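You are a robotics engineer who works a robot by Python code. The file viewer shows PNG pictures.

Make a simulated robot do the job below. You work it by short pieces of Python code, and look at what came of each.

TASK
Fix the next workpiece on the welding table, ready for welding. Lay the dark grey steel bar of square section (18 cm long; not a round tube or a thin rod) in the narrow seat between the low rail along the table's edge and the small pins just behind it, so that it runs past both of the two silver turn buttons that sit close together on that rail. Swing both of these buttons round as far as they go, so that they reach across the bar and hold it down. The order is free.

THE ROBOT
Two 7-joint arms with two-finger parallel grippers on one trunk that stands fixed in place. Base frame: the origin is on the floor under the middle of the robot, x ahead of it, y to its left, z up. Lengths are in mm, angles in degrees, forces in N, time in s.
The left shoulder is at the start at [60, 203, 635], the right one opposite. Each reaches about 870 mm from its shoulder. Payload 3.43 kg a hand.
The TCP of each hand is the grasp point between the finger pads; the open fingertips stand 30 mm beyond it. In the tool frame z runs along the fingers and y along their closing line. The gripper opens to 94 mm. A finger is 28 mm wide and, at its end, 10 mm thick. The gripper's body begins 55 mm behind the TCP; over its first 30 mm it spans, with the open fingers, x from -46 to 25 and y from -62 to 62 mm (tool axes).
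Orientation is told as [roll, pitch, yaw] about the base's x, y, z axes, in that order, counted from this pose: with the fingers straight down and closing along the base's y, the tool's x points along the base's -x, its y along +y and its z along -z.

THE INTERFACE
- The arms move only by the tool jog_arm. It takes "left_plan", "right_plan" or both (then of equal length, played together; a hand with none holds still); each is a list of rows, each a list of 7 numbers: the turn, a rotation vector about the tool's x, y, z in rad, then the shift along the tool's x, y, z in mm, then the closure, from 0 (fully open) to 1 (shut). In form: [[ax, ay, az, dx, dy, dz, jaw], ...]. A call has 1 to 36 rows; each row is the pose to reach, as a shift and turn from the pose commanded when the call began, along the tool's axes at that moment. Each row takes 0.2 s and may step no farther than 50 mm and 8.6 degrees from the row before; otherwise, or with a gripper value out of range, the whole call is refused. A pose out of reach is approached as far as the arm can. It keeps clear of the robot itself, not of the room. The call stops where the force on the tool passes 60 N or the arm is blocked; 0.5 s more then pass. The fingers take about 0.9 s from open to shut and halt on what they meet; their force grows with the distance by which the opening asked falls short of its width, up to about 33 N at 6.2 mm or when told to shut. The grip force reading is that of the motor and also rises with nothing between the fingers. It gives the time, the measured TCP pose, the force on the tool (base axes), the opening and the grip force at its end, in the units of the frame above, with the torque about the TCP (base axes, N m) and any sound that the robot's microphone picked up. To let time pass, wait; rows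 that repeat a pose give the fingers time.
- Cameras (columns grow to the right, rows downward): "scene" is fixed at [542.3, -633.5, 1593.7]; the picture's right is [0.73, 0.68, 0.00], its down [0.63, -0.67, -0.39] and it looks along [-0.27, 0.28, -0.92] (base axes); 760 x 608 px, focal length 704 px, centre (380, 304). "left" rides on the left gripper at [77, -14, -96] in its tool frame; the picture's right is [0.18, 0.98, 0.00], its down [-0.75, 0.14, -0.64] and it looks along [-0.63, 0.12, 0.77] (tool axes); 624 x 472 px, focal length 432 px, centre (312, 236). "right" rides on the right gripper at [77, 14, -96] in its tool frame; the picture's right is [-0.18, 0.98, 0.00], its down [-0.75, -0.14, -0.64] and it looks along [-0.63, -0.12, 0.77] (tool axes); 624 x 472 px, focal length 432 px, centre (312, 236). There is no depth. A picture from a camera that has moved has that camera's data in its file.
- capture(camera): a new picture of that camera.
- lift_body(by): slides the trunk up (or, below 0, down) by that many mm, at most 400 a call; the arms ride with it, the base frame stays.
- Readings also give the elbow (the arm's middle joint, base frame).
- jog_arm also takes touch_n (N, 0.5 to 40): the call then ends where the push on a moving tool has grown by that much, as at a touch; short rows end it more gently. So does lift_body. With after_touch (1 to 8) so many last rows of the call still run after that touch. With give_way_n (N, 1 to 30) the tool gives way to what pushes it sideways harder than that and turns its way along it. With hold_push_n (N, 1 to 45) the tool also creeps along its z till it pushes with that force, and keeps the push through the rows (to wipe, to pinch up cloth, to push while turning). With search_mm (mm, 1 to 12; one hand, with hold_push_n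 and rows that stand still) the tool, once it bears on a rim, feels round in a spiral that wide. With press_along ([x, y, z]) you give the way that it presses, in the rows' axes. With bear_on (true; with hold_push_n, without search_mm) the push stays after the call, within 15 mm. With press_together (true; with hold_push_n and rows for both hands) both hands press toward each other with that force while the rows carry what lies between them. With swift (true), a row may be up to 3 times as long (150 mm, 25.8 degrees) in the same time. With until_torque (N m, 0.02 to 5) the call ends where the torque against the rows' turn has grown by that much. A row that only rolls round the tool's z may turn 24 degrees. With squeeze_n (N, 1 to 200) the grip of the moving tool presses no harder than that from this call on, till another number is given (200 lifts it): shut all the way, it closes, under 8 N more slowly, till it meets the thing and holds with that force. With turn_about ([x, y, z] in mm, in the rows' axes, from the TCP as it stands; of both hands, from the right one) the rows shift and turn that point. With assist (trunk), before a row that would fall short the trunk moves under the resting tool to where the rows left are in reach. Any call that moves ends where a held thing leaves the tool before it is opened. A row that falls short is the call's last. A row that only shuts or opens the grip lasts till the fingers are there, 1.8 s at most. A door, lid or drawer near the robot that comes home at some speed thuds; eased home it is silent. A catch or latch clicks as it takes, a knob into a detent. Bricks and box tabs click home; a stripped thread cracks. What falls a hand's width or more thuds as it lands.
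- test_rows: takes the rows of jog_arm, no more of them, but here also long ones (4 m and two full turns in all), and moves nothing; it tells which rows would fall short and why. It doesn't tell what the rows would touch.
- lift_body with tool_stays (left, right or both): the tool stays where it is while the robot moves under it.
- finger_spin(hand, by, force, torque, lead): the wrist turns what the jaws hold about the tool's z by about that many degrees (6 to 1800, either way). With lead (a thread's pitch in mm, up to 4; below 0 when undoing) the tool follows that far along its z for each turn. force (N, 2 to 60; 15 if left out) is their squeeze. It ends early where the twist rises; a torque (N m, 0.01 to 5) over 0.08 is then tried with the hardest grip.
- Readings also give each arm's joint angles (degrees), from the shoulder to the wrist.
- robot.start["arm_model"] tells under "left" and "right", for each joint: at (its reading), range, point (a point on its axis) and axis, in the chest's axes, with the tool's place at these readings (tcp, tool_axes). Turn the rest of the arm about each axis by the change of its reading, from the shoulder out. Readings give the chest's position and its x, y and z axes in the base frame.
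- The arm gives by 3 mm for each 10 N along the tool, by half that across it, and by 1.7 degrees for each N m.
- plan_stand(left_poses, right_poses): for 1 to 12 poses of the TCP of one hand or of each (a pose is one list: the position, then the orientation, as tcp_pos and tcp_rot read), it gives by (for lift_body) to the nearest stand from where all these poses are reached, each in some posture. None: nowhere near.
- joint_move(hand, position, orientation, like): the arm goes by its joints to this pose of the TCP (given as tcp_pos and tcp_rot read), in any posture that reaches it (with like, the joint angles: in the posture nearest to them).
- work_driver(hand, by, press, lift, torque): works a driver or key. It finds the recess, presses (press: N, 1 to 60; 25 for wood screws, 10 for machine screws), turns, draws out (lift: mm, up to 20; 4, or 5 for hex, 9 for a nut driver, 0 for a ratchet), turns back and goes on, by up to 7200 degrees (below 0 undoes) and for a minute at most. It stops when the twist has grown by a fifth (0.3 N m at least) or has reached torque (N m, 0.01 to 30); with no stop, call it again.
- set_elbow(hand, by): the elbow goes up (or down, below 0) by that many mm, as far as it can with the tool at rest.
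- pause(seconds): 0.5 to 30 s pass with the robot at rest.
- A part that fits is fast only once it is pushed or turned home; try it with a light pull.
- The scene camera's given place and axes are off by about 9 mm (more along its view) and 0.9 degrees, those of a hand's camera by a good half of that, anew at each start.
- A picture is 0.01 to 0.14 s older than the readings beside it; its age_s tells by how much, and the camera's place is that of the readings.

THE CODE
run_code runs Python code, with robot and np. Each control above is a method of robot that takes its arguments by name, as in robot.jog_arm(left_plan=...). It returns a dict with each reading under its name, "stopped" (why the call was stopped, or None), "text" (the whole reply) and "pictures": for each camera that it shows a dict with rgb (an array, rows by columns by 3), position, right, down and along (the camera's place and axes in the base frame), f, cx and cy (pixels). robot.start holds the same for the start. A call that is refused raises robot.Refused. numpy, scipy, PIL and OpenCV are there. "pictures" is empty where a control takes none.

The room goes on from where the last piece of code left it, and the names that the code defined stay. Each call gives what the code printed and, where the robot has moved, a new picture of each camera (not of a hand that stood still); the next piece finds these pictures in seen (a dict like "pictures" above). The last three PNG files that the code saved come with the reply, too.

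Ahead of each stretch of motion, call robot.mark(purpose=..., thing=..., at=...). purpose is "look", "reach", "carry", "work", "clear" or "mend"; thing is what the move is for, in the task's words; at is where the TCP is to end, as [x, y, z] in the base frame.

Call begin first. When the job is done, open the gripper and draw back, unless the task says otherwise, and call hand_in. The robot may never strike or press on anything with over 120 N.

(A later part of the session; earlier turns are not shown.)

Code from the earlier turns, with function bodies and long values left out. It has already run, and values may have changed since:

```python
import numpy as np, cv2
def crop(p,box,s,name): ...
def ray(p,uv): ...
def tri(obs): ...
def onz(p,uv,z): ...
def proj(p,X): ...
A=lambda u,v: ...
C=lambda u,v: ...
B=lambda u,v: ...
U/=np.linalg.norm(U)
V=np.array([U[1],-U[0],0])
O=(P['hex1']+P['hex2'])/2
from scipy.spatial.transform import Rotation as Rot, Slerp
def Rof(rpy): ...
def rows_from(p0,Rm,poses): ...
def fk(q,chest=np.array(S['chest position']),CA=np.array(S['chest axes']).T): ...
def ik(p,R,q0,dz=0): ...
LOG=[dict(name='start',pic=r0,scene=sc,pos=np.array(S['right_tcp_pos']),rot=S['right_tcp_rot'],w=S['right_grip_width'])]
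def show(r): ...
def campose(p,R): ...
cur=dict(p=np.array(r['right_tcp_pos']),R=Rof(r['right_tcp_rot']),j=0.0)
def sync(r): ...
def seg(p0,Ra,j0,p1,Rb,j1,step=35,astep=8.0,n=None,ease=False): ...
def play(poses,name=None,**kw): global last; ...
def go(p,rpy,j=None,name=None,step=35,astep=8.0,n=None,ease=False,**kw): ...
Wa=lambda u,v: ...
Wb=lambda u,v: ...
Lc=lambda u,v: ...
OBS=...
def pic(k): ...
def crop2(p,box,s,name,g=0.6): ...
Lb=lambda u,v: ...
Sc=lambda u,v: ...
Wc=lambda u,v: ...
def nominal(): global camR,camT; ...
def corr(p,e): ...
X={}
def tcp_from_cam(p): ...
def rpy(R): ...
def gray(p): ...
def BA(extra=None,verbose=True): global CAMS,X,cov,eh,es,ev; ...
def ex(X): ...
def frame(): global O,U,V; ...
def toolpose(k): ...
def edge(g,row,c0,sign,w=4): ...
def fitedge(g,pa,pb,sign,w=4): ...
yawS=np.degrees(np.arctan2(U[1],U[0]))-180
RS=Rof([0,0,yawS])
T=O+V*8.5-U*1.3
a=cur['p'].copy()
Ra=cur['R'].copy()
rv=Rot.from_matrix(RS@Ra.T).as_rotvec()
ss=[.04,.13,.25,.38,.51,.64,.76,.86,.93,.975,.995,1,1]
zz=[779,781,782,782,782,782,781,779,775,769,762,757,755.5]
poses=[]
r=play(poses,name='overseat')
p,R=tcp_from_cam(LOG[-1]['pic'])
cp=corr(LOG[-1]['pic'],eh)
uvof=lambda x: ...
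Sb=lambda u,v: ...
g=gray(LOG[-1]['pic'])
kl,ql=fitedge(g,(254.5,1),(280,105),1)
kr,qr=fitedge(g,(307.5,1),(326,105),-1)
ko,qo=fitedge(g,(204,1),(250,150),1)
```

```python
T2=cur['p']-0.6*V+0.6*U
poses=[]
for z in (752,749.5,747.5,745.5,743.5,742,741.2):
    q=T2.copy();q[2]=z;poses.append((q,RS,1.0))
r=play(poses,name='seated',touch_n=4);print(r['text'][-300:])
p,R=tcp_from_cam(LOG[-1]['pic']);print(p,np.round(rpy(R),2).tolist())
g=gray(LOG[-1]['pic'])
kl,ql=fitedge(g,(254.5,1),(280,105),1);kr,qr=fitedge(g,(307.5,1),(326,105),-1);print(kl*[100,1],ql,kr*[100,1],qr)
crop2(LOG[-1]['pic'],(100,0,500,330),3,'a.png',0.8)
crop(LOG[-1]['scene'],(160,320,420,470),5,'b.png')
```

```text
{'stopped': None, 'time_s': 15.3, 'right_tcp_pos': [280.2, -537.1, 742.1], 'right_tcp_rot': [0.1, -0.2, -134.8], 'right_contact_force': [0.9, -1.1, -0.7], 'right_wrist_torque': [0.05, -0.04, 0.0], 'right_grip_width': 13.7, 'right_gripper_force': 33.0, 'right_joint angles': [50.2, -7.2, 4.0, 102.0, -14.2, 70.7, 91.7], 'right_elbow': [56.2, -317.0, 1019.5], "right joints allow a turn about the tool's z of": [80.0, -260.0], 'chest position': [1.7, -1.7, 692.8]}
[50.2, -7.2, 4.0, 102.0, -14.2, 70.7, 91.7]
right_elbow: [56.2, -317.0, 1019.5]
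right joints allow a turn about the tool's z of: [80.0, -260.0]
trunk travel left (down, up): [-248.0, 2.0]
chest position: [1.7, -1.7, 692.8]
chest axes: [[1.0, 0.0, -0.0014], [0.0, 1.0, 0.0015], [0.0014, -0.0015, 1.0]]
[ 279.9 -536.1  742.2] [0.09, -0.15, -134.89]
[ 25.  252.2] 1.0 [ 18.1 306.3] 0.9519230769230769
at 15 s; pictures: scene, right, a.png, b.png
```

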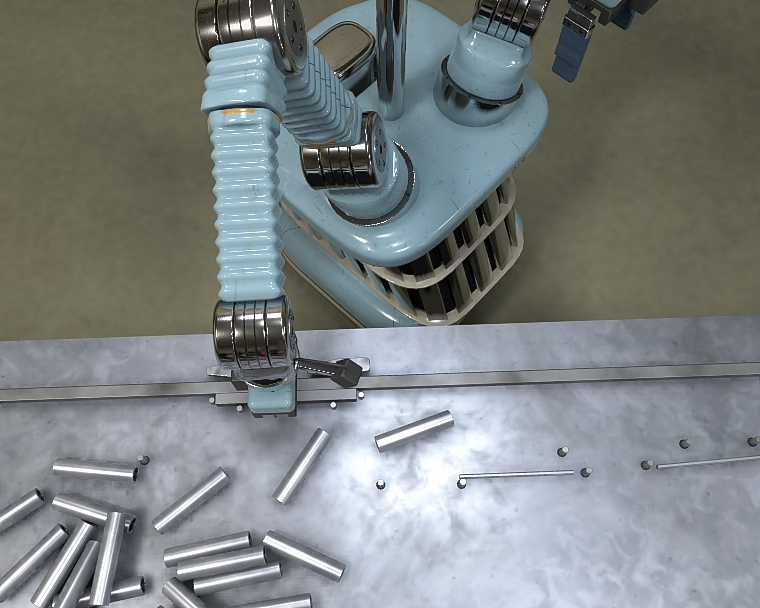

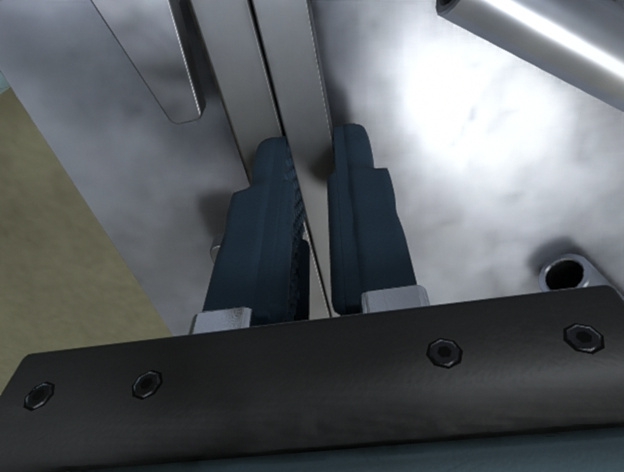

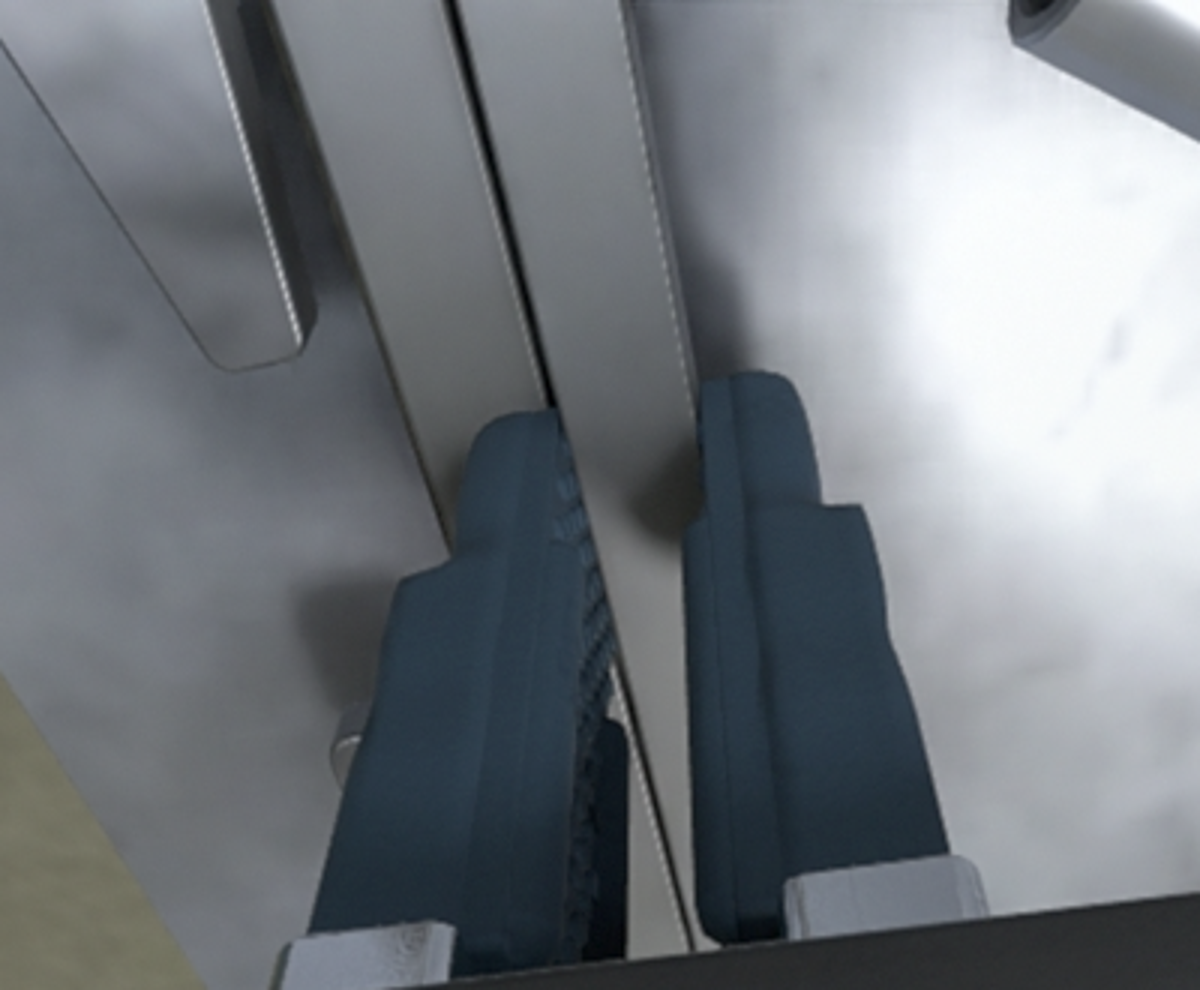

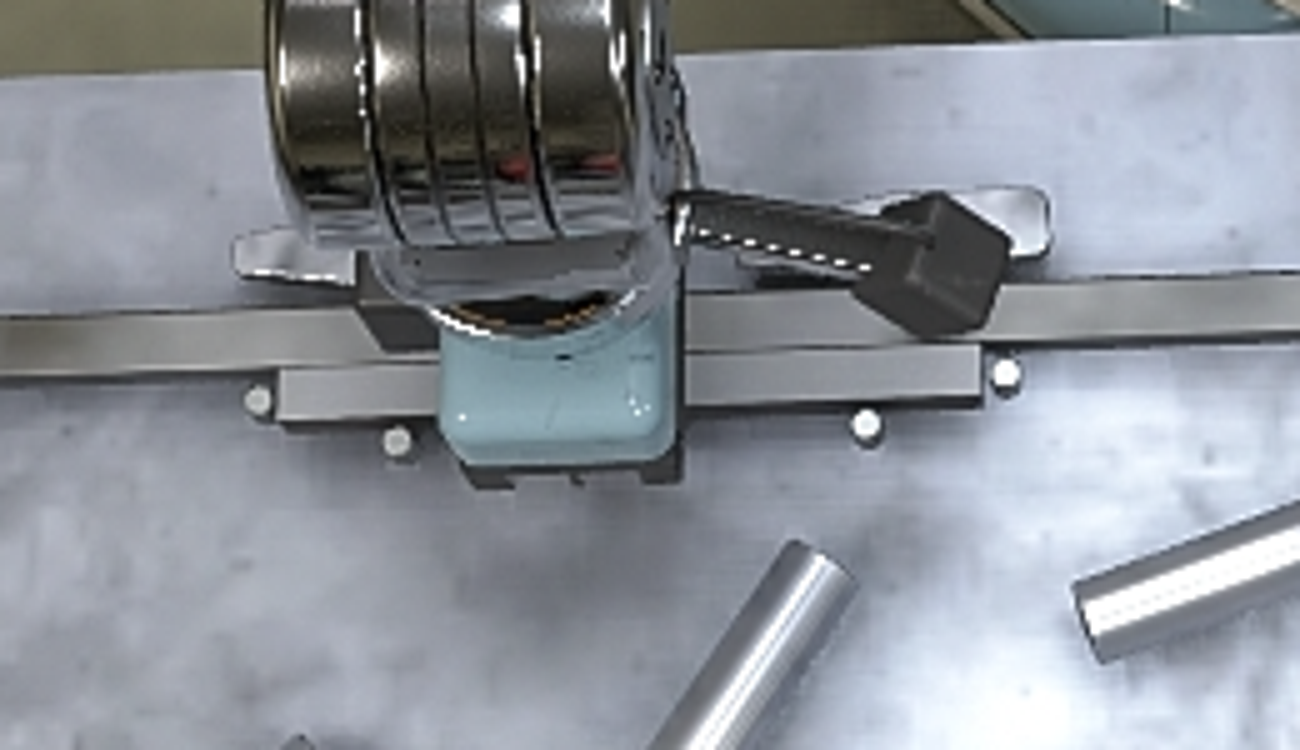

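```python
robot.mark(purpose='clear',thing='dark grey steel bar',at=[279,-536,760])
a=cur['p'].copy();off=np.array([0.4,-0.7,0.9])  # measured minus commanded
J=lambda w:1-w/94.
r=play([(a,RS,J(13)),(a,RS,J(17)),(a,RS,J(21)),(a+[0,0,3],RS,J(24)),(a+[0,0,11],RS,J(26)),(a+[0,0,19],RS,J(28))])
H1=np.r_[X['hex1'][:2],744.];H2=np.r_[X['hex2'][:2],744.]
robot.mark(purpose='reach',thing='first turn button',at=H1.round(1).tolist())
RB1=Rof([0,0,yawS+0.6])
b=H1-off;b[2]=766
r=play(seg(cur['p'],RS,cur['j'],b,RB1,J(31),n=5,ease=True),name='over1')
p,R=tcp_from_cam(LOG[-1]['pic']);print(H1,p,np.round(rpy(R),2).tolist())
cp=corr(LOG[-1]['pic'],eh)
print({n:proj(cp,X[n]) for n in('pin1','pin2','hex1')})
crop2(LOG[-1]['pic'],(200,20,500,300),4,'a.png',0.8)
crop(LOG[-1]['scene'],(160,320,420,470),5,'b.png')
```

```text
{'stopped': None, 'time_s': 17.1, 'right_tcp_pos': [279.0, -536.4, 760.9], 'right_tcp_rot': [0.3, 0.0, -134.8], 'right_contact_force': [-1.5, 0.3, 0.1], 'right_wrist_torque': [-0.02, -0.01, -0.02], 'right_grip_width': 27.8, 'right_gripper_force': 0.1, 'right_joint angles': [49.9, -7.8, 4.2, 99.6, -13.9, 73.7, 91.4], 'right_elbow': [56.3, -312.9, 1017.8], "right joints allow a turn about the tool's z of": [80.0, -260.0], 'chest position': [1.7, -1.5, 692.8]}
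{'stopped': None, 'time_s': 18.5, 'right_tcp_pos': [219.5, -547.2, 766.3], 'right_tcp_rot': [0.3, 0.0, -134.3], 'right_contact_force': [-0.3, -0.4, -0.5], 'right_wrist_torque': [0.0, -0.01, 0.03], 'right_grip_width': 30.7, 'right_gripper_force': 0.0, 'right_joint angles': [57.2, -13.2, 1.7, 102.9, -11.2, 73.5, 80.3], 'right_elbow': [38.8, -287.0, 1028.7], "right joints allow a turn about the tool's z of": [100.0, -300.0], 'chest position': [1.6, -1.5, 693.2]}
[ 218.6 -545.8  744. ] [ 218.6 -545.   766.3] [0.2, 0.18, -134.37]
{'pin1': array([416.3, 214.2]), 'pin2': array([444.8, 138.1]), 'hex1': array([319.1, 156.5])}
at 19 s; pictures: scene, right, a.png, b.png
```

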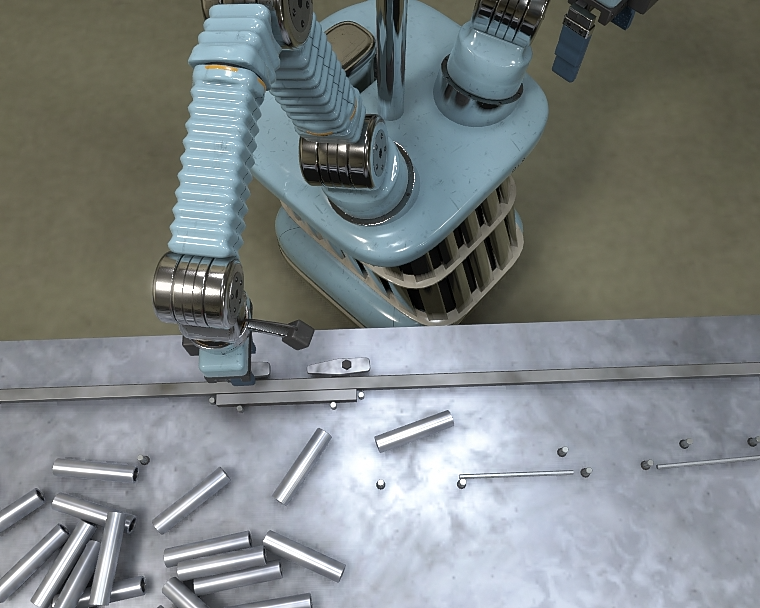

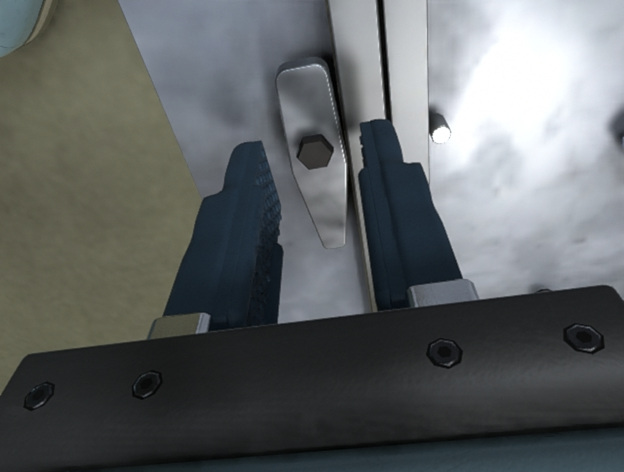

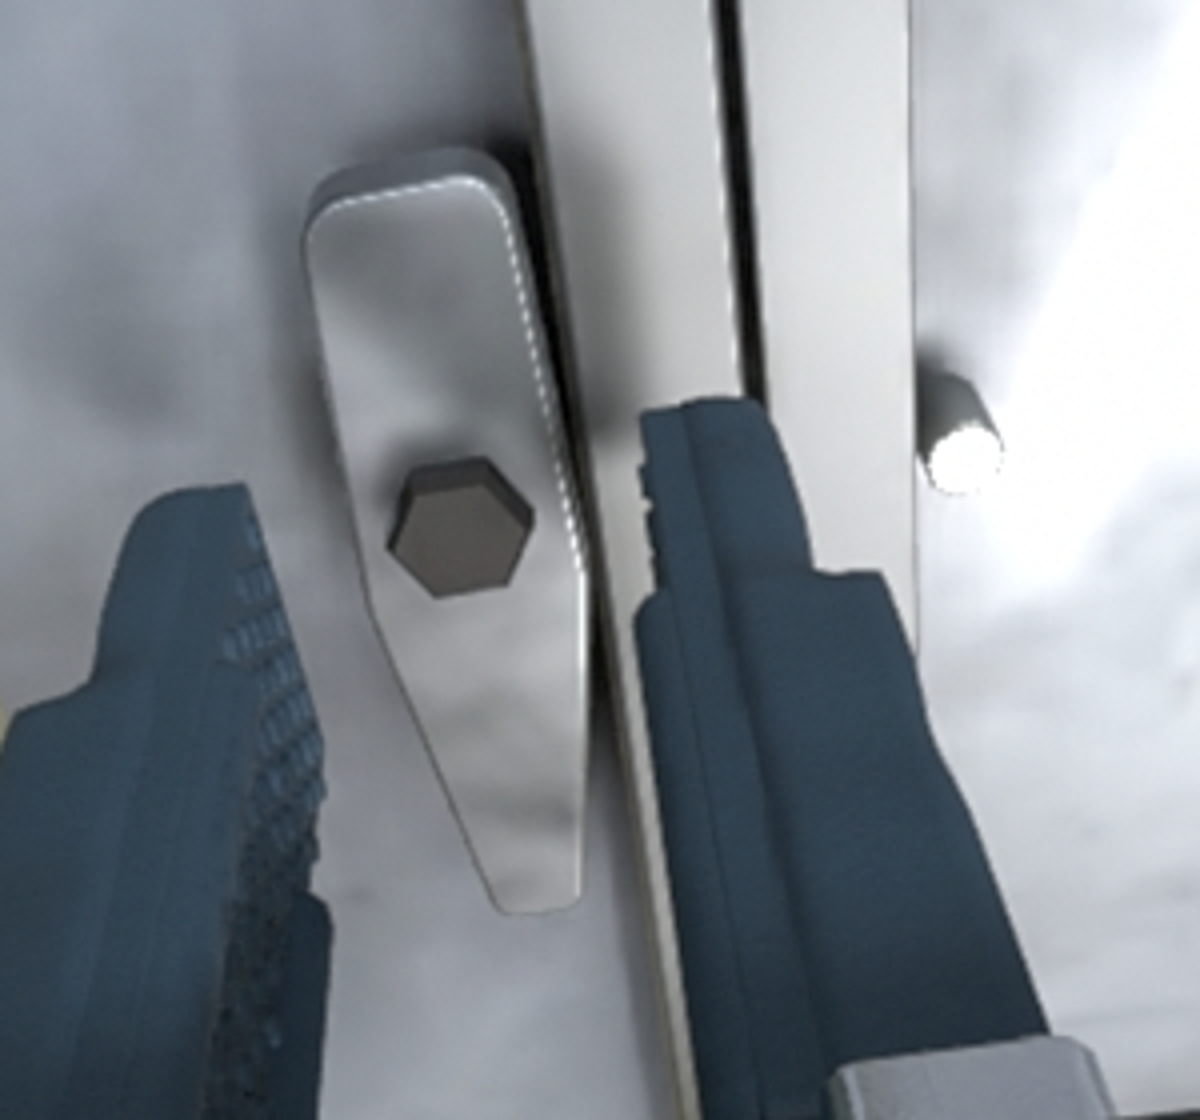

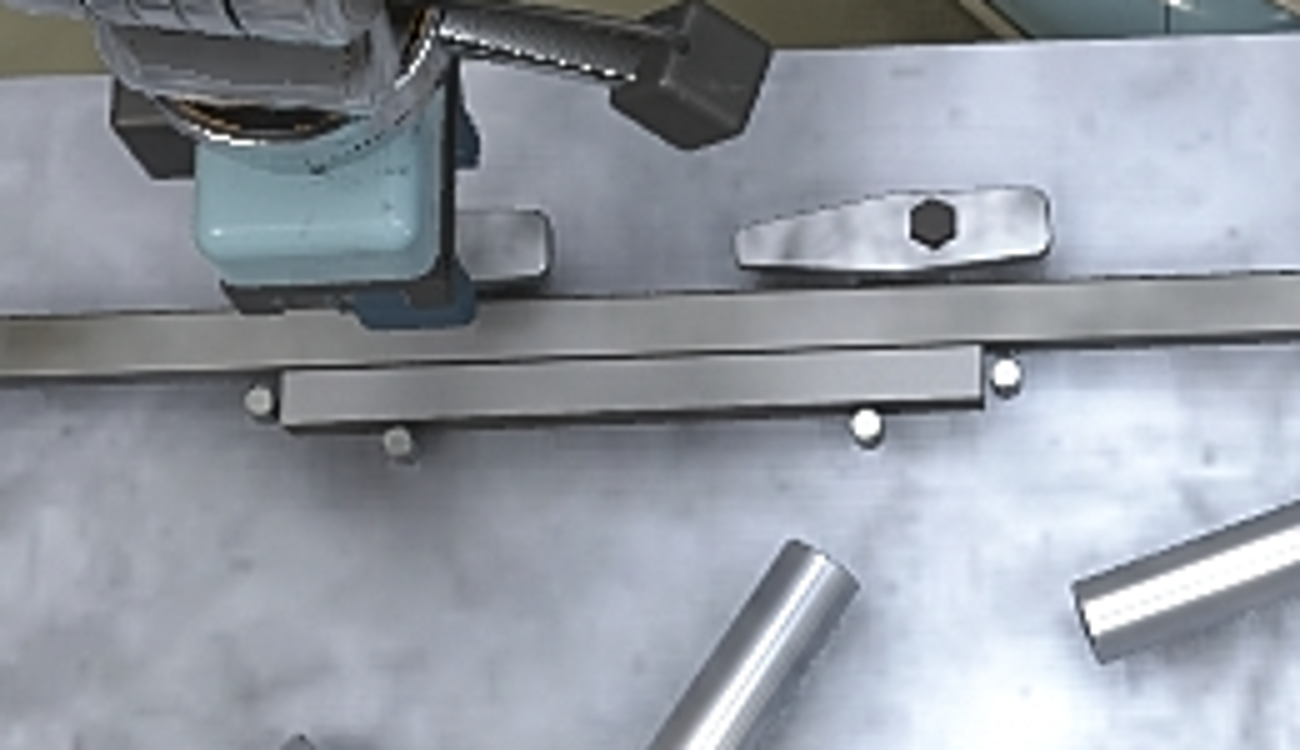

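```python
Oa=lambda u,v:(200+u/4,20+v/4)
k=len(LOG)-1
OBS['hex1'].append((k,Oa(460,539)));OBS['pin2'].append((k,Oa(966,460)))
for n,uv,z in [('hex',Oa(460,539),727.3),('pin2',Oa(966,460),711.2),('tip',Oa(540,912),721),('tail',Oa(400,188),721),('wl',Oa(369,610),721),('wr',Oa(586,578),721),('tailbot',Oa(400,153),715),('tl',Oa(305,245),721),('tr',Oa(508,215),721)]:
    x=onz(cp,uv,z);print(n,uvof(x),'tool',R.T@(x-p))
```

```text
hex (-49.5, -29.2) tool [ 0.3 -0.9 39. ]
pin2 (-58.8, 19.2) tool [-9.4 47.4 55.2]
tip (-100.9, -29.4) tool [-51.2  -1.4  45.1]
tail (-20.1, -28.9) tool [29.6 -0.4 45.4]
wl (-59.1, -39.9) tool [ -9.2 -11.7  45.2]
wr (-59.3, -18.7) tool [-9.6  9.5 45.3]
tailbot (-19.2, -28.9) tool [30.5 -0.4 51.4]
tl (-23.3, -37.7) tool [26.5 -9.2 45.4]
tr (-23.9, -20.5) tool [25.8  7.9 45.4]
at 19 s; pictures: none, as the robot has not moved
```

```python
dx=onz(cp,Oa(460,539),727.3)-p;dx[2]=744-p[2];print(dx)
tgt=cur['p']+dx
RB1=Rof([-0.2,-0.1,yawS+0.2])
r=play(seg(cur['p'],cur['R'],cur['j'],tgt,RB1,cur['j'],n=4,ease=True))
if abs(r['right_contact_force'][2])<4:
    r=play([(tgt,RB1,1.0)],name='grip1',squeeze_n=25)
    crop2(LOG[-1]['pic'],(200,20,500,320),4,'a.png',0.8)
    print(proj(CAMS['t'],[0,0,16.7]))
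```

```text
[ -0.3   0.8 -22.3]
{'stopped': None, 'time_s': 19.7, 'right_tcp_pos': [219.6, -545.7, 745.2], 'right_tcp_rot': [0.1, -0.6, -134.4], 'right_contact_force': [0.2, 0.8, -0.7], 'right_wrist_torque': [0.0, 0.01, 0.0], 'right_grip_width': 30.7, 'right_gripper_force': 0.0, 'right_joint angles': [57.4, -12.4, 1.5, 106.1, -12.0, 69.7, 81.1], 'right_elbow': [41.9, -289.6, 1027.6], "right joints allow a turn about the tool's z of": [100.0, -260.0], 'chest position': [1.6, -1.6, 693.2]}
{'stopped': None, 'time_s': 20.6, 'right_tcp_pos': [219.3, -545.8, 745.0], 'right_tcp_rot': [-0.1, 0.0, -134.4], 'right_contact_force': [-0.1, -0.7, -0.2], 'right_mean force': [-0.15, 0.23, 0.07], 'right_wrist_torque': [-0.08, -0.05, 0.0], 'right_grip_width': 21.7, 'right_gripper_force': 23.2, 'right_joint angles': [57.3, -12.3, 1.2, 105.9, -11.5, 69.9, 80.6], 'right_elbow': [41.9, -289.6, 1027.6], "right joints allow a turn about the tool's z of": [100.0, -260.0], 'chest position': [1.6, -1.6, 693.2]}
[317.8 190. ]
at 21 s; pictures: scene, right, a.png
```

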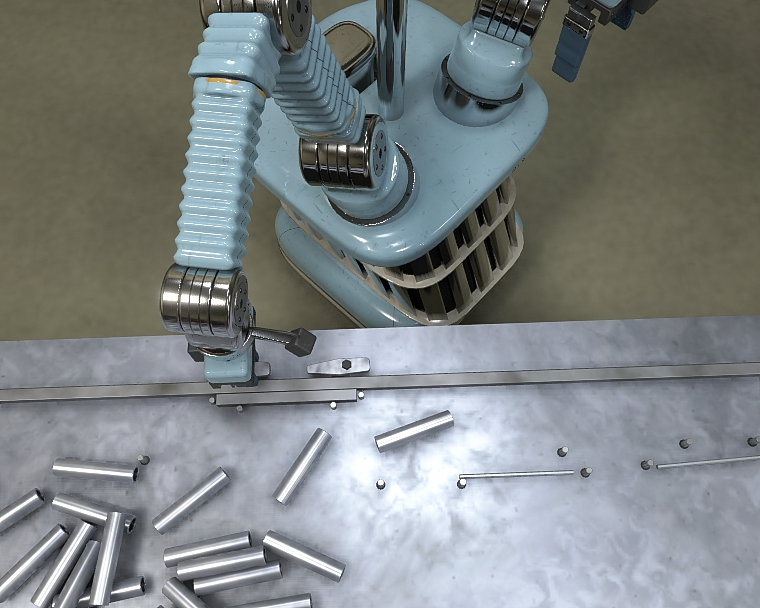

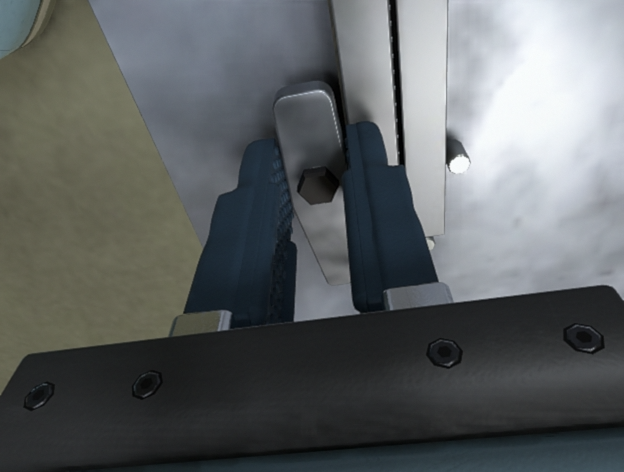

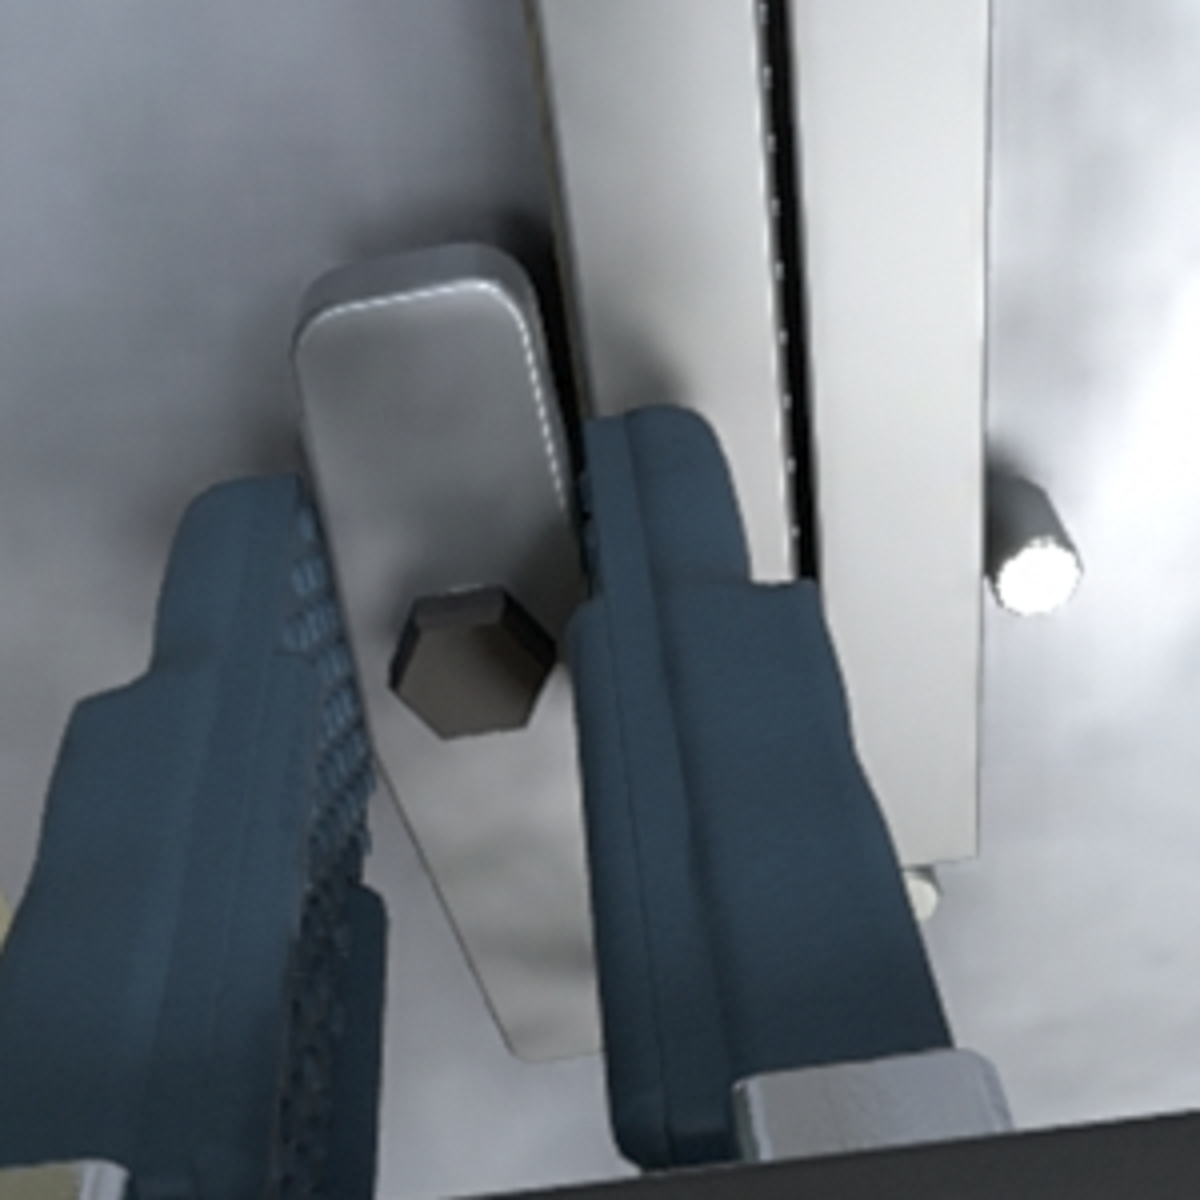

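```python
robot.mark(purpose='work',thing='first turn button',at=H1.round(1).tolist())
def Rz(a): return Rot.from_euler('z',a,degrees=True).as_matrix()
angs=[4,11,19,27,35,43,51,59,66,72,77,81,84,86.5,89,91,93,95,97,99,101]
Rg=cur['R'].copy();pg_=cur['p'].copy()
r=play([(pg_,Rg@Rz(-a),1.0) for a in angs],name='turn1',until_torque=0.3);print(r['text'][:300])
crop2(LOG[-1]['pic'],(100,20,550,340),3,'a.png',0.8)
crop(LOG[-1]['scene'],(160,320,420,470),5,'b.png')
```

```text
{'stopped': 'stopped in row 11 (right hand): the torque grew by the amount asked; the commanded pose is now the measured one', 'time_s': 23.2, 'right_tcp_pos': [218.2, -547.3, 743.5], 'right_tcp_rot': [-0.1, 0.0, -67.0], 'right_contact_force': [1.5, -2.2, 0.1], 'right_wrist_torque': [0.0, -0.04, -0.41], 'right_grip_width': 21.7, 'right_gripper_force': 23.0, 'right_joint angles': [47.1, -12.4, -7.1, 105.9, -14.0, 70.4, 15.5], 'right_elbow': [29.9, -299.2, 1025.1], "right joints allow a turn about the tool's z of": [160.0, -230.0], 'chest position': [1.7, -1.8, 693.1]}
time_s: 23.2
left_tcp_pos: [311.8, -33.6, 986.2]
left_tcp_rot: [0.0, 0.0, 0.1]
left_contact_force: [-0.4, -0.3, 0.0]
left_wrist_torque: [0.01, -0.01, 0.01]
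left_grip_width: 93.9
left_gripper_force: 0.1
left_joint angles: [-64.8, 21.1, -11.6, 61.0, -8.4, 114.4, 51.0]
left_elbow: [133.7, 181.1, 1027.1
at 23 s; pictures: scene, right, a.png, b.png
```

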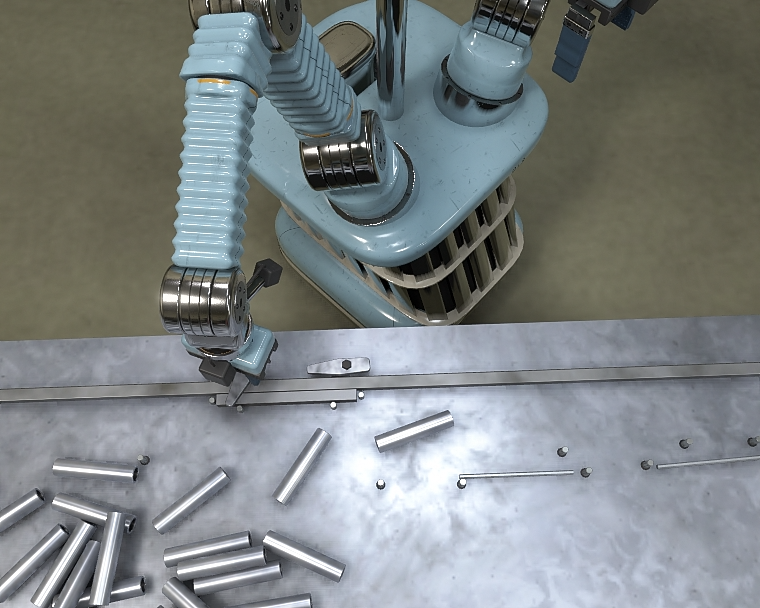

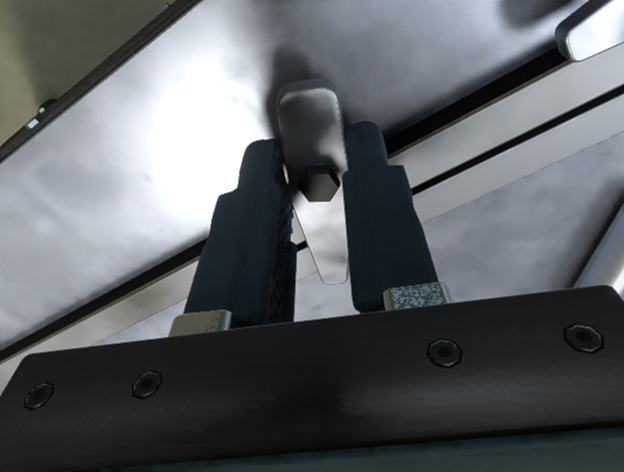

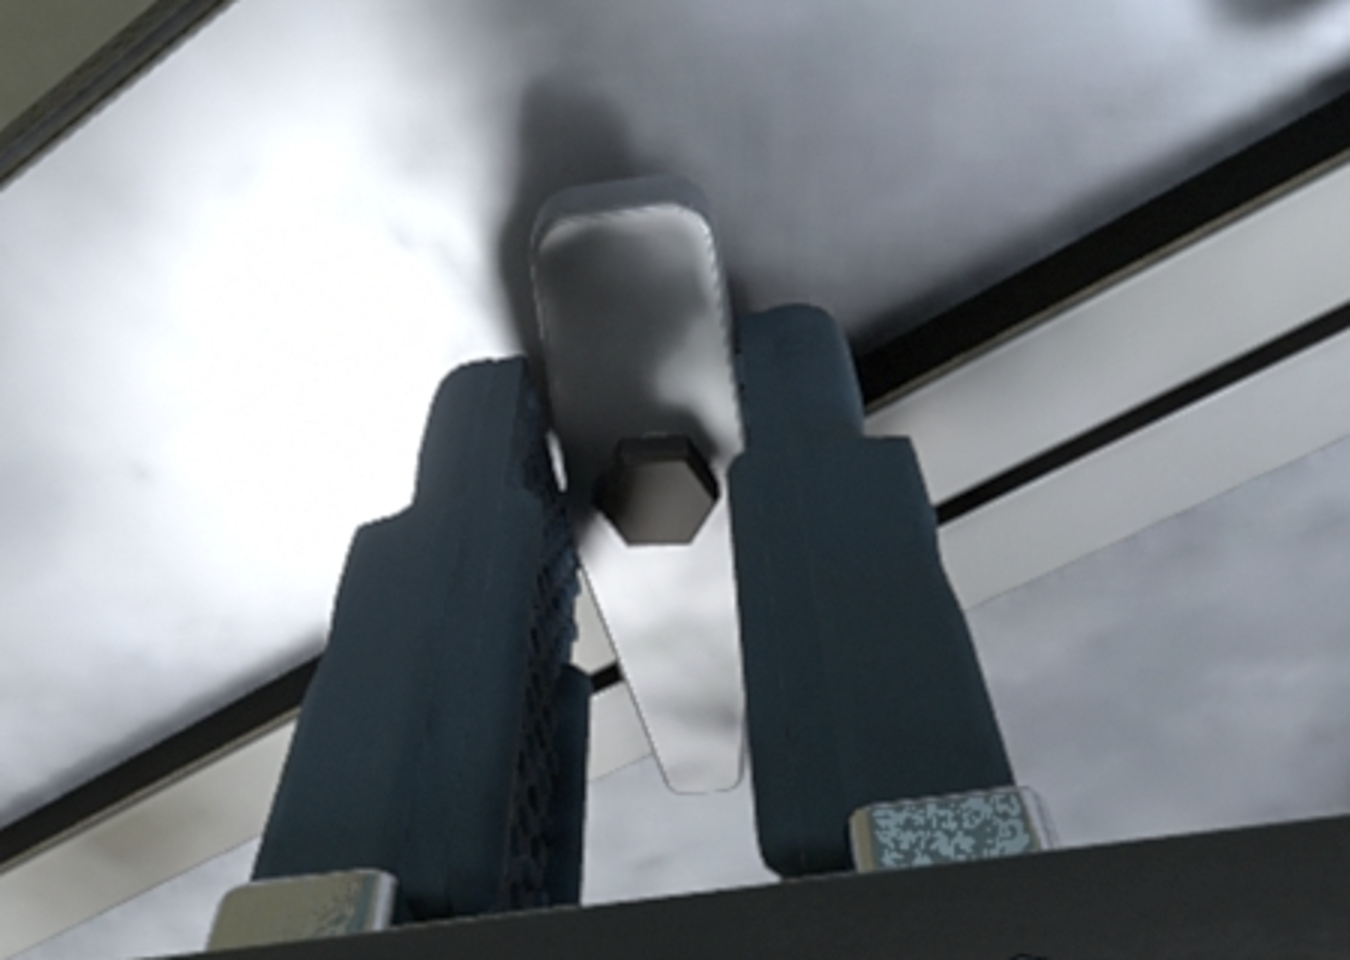

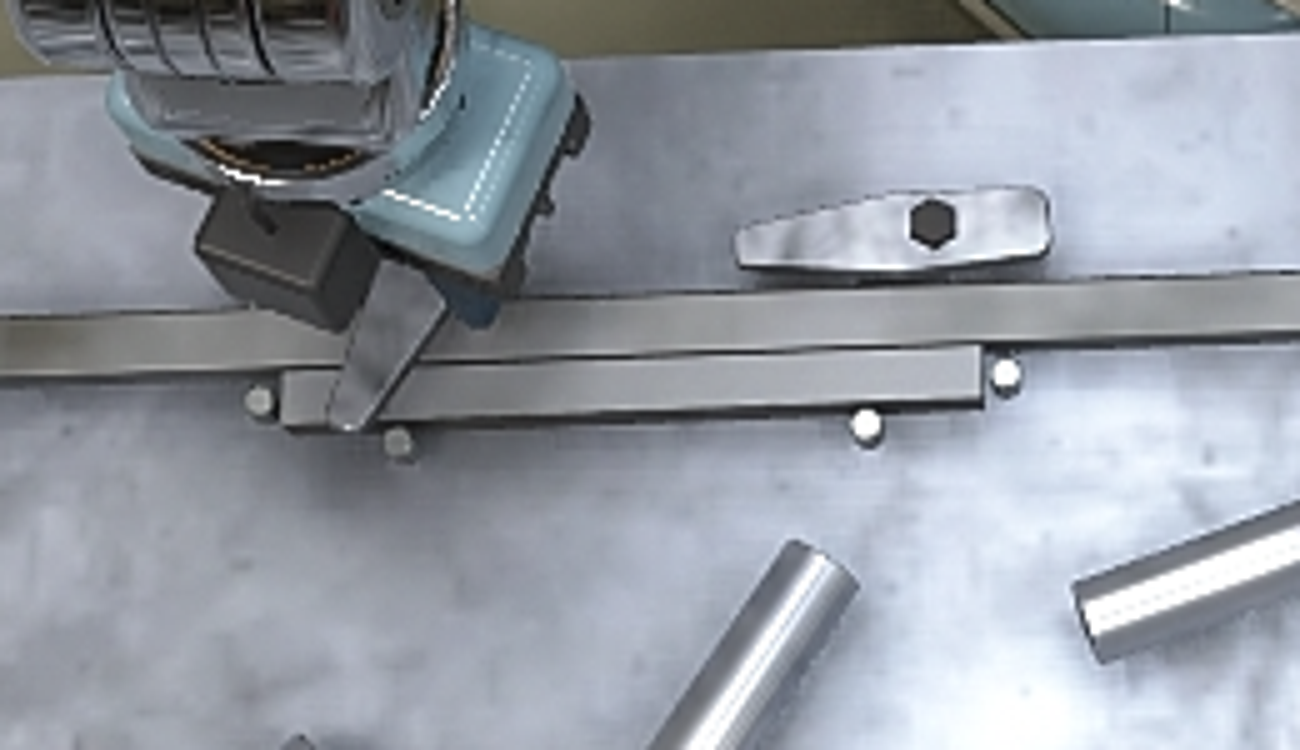

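```python
def btn_angle(picx,tip,tail):
    c=corr(picx,eh);a=onz(c,tip,721);b=onz(c,tail,721);d=a-b
    return round(float(np.degrees(np.arctan2(d@V,-d@U))),1),uvof(a),uvof(b)
print('grip',btn_angle(LOG[-2]['pic'],Oa(560,1057),Oa(405,297)))
Ob=lambda u,v:(100+u/3,20+v/3)
print('now',btn_angle(LOG[-1]['pic'],Ob(706,792),Ob(620,209)))
Rg=cur['R'].copy();pg_=np.array([218.8,-546.6,744.3])
angs=[2,4,6,8,10,12,14,16,18,20,22,24,26,28,30,32,34]
r=play([(pg_,Rg@Rz(-a),1.0) for a in angs],name='turn1b',until_torque=0.4,squeeze_n=200)
crop2(LOG[-1]['pic'],(100,20,550,340),3,'a.png',0.8)
crop(LOG[-1]['scene'],(160,320,420,470),5,'b.png')
```

```text
grip (-0.2, (-101.5, -28.0), (-21.1, -27.8))
now (64.6, (-72.1, 16.9), (-37.5, -56.1))
{'stopped': 'stopped in row 2 (right hand): the torque grew by the amount asked; the commanded pose is now the measured one', 'time_s': 24.1, 'right_tcp_pos': [218.3, -547.5, 743.6], 'right_tcp_rot': [-0.1, -0.1, -66.9], 'right_contact_force': [-0.6, -1.2, 0.1], 'right_wrist_torque': [-0.06, -0.02, -0.14], 'right_grip_width': 21.8, 'right_gripper_force': 32.5, 'right_joint angles': [47.0, -12.4, -7.2, 105.9, -14.0, 70.3, 15.5], 'right_elbow': [29.9, -299.2, 1025.1], "right joints allow a turn about the tool's z of": [160.0, -230.0], 'chest position': [1.6, -1.7, 693.2]}
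at 24 s; pictures: scene, a.png, b.png
```

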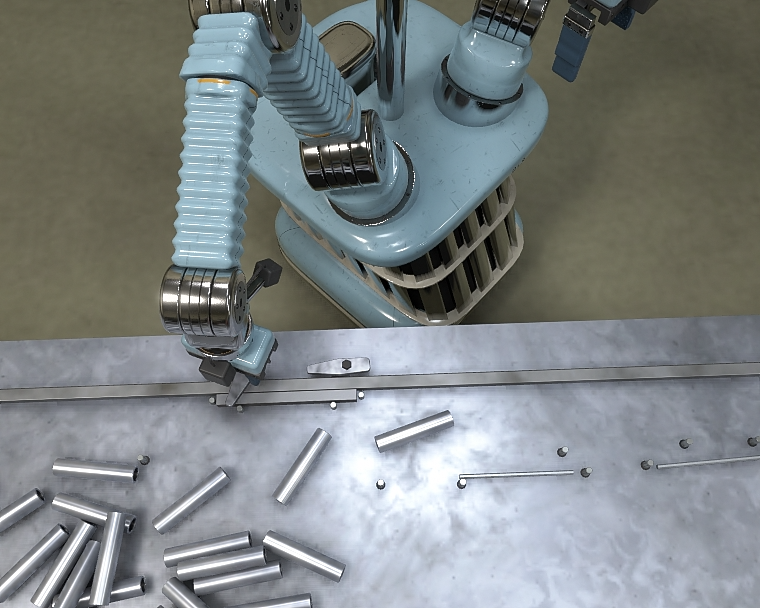

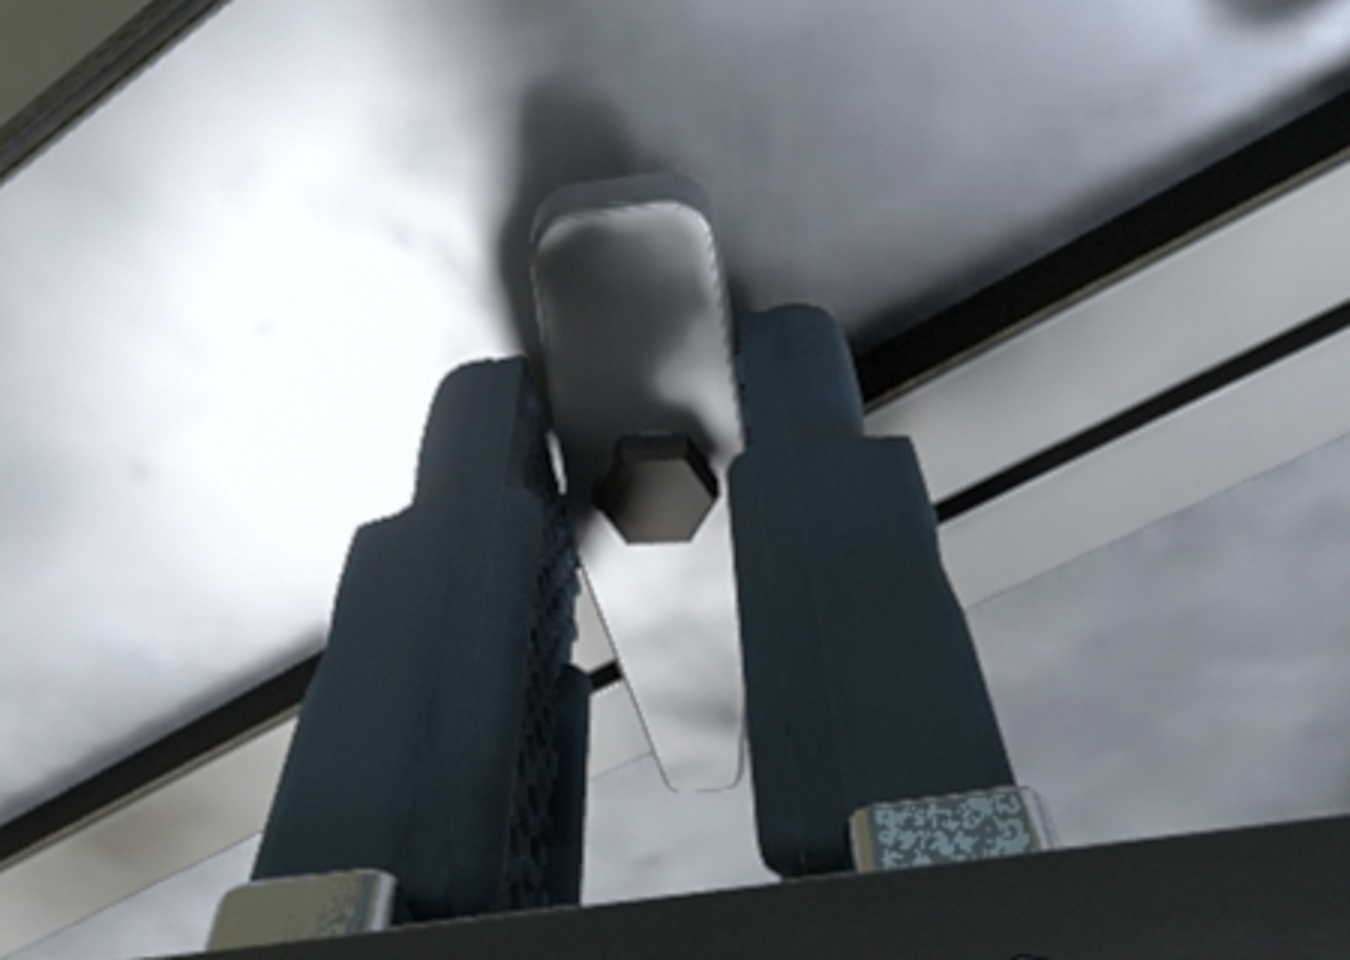

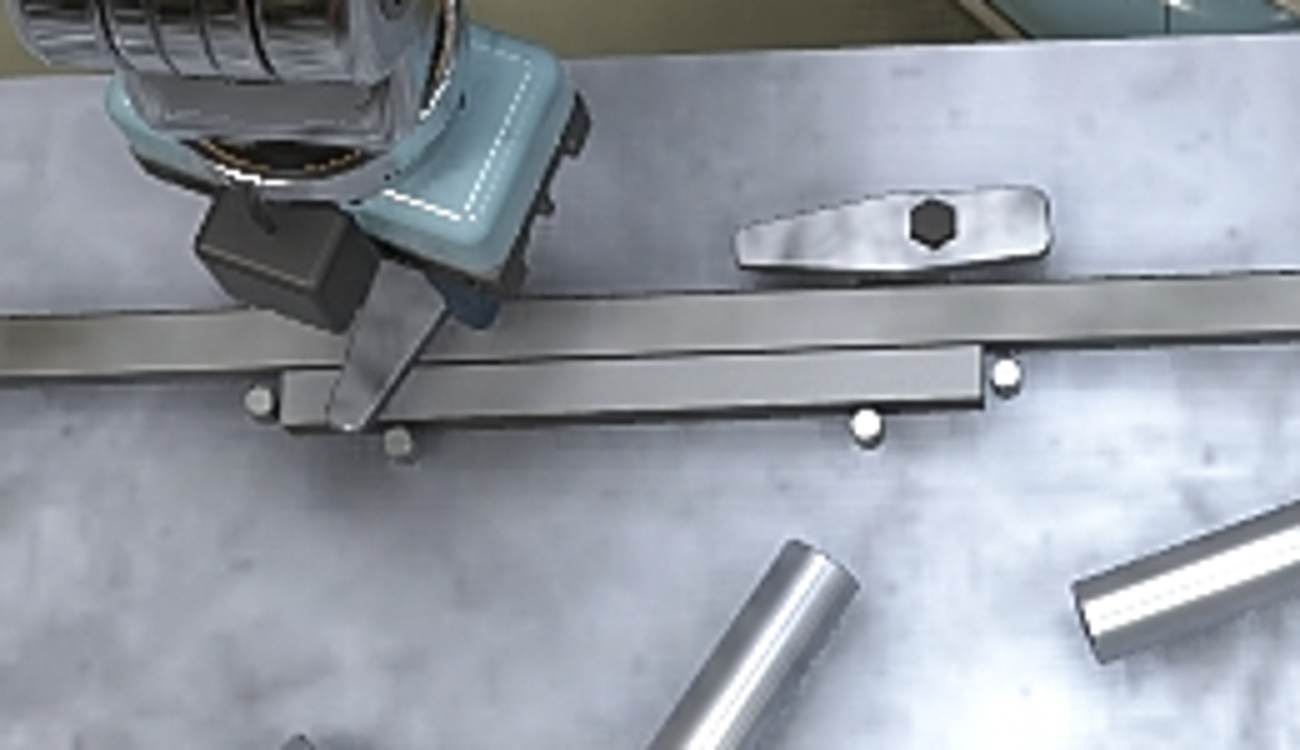

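```python
robot.mark(purpose='clear',thing='first turn button',at=[218.5,-547,762])
a=cur['p'].copy();Ra=cur['R'].copy()
r=play([(a,Ra,J(24)),(a,Ra,J(30)),(a+[0,0,2],Ra,J(31)),(a+[0,0,10],Ra,J(31)),(a+[0,0,20],Ra,J(31))])
robot.mark(purpose='reach',thing='second turn button',at=H2.round(1).tolist())
RB2=Rof([0,0,yawS+2.4])
b=H2+[0.2,-0.8,0];b[2]=766
poses=seg(cur['p'],Ra,cur['j'],b,RB2,J(31),n=12,ease=True)
r=play(poses,name='over2')
p,R=tcp_from_cam(LOG[-1]['pic']);print(H2,p,np.round(rpy(R),2).tolist())
cp=corr(LOG[-1]['pic'],eh)
print({n:proj(cp,X[n]) for n in('pin3','pin4','hex2','hex1')})
crop2(LOG[-1]['pic'],(200,20,500,320),4,'a.png',0.8)
crop(LOG[-1]['scene'],(160,320,420,470),5,'b.png')
```

```text
{'stopped': None, 'time_s': 25.7, 'right_tcp_pos': [218.4, -545.8, 764.4], 'right_tcp_rot': [-0.1, -0.1, -66.9], 'right_contact_force': [0.7, -0.3, 0.4], 'right_wrist_torque': [0.02, -0.01, 0.03], 'right_grip_width': 29.8, 'right_gripper_force': 0.1, 'right_joint angles': [46.6, -13.0, -6.6, 103.1, -14.0, 73.9, 15.7], 'right_elbow': [31.1, -293.7, 1022.0], "right joints allow a turn about the tool's z of": [160.0, -200.0], 'chest position': [1.6, -1.5, 693.2]}
{'stopped': None, 'time_s': 28.5, 'right_tcp_pos': [310.5, -452.9, 767.0], 'right_tcp_rot': [-0.2, 0.0, -132.4], 'right_contact_force': [-0.9, 0.1, -0.7], 'right_wrist_torque': [-0.02, 0.0, 0.01], 'right_grip_width': 29.8, 'right_gripper_force': 0.1, 'right_joint angles': [49.0, -12.2, 16.1, 107.1, -13.9, 74.1, 102.0], 'right_elbow': [39.9, -285.2, 1027.2], "right joints allow a turn about the tool's z of": [110.0, -280.0], 'chest position': [1.7, -1.4, 693.2]}
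[ 309.7 -454.1  744. ] [ 309.9 -452.9  767.2] [-0.33, 0.01, -132.46]
{'pin3': array([444. , 160.8]), 'pin4': array([414.3,  77.8]), 'hex2': array([320.5, 155.9]), 'hex1': array([352.1, 359.4])}
at 29 s; pictures: scene, right, a.png, b.png
```

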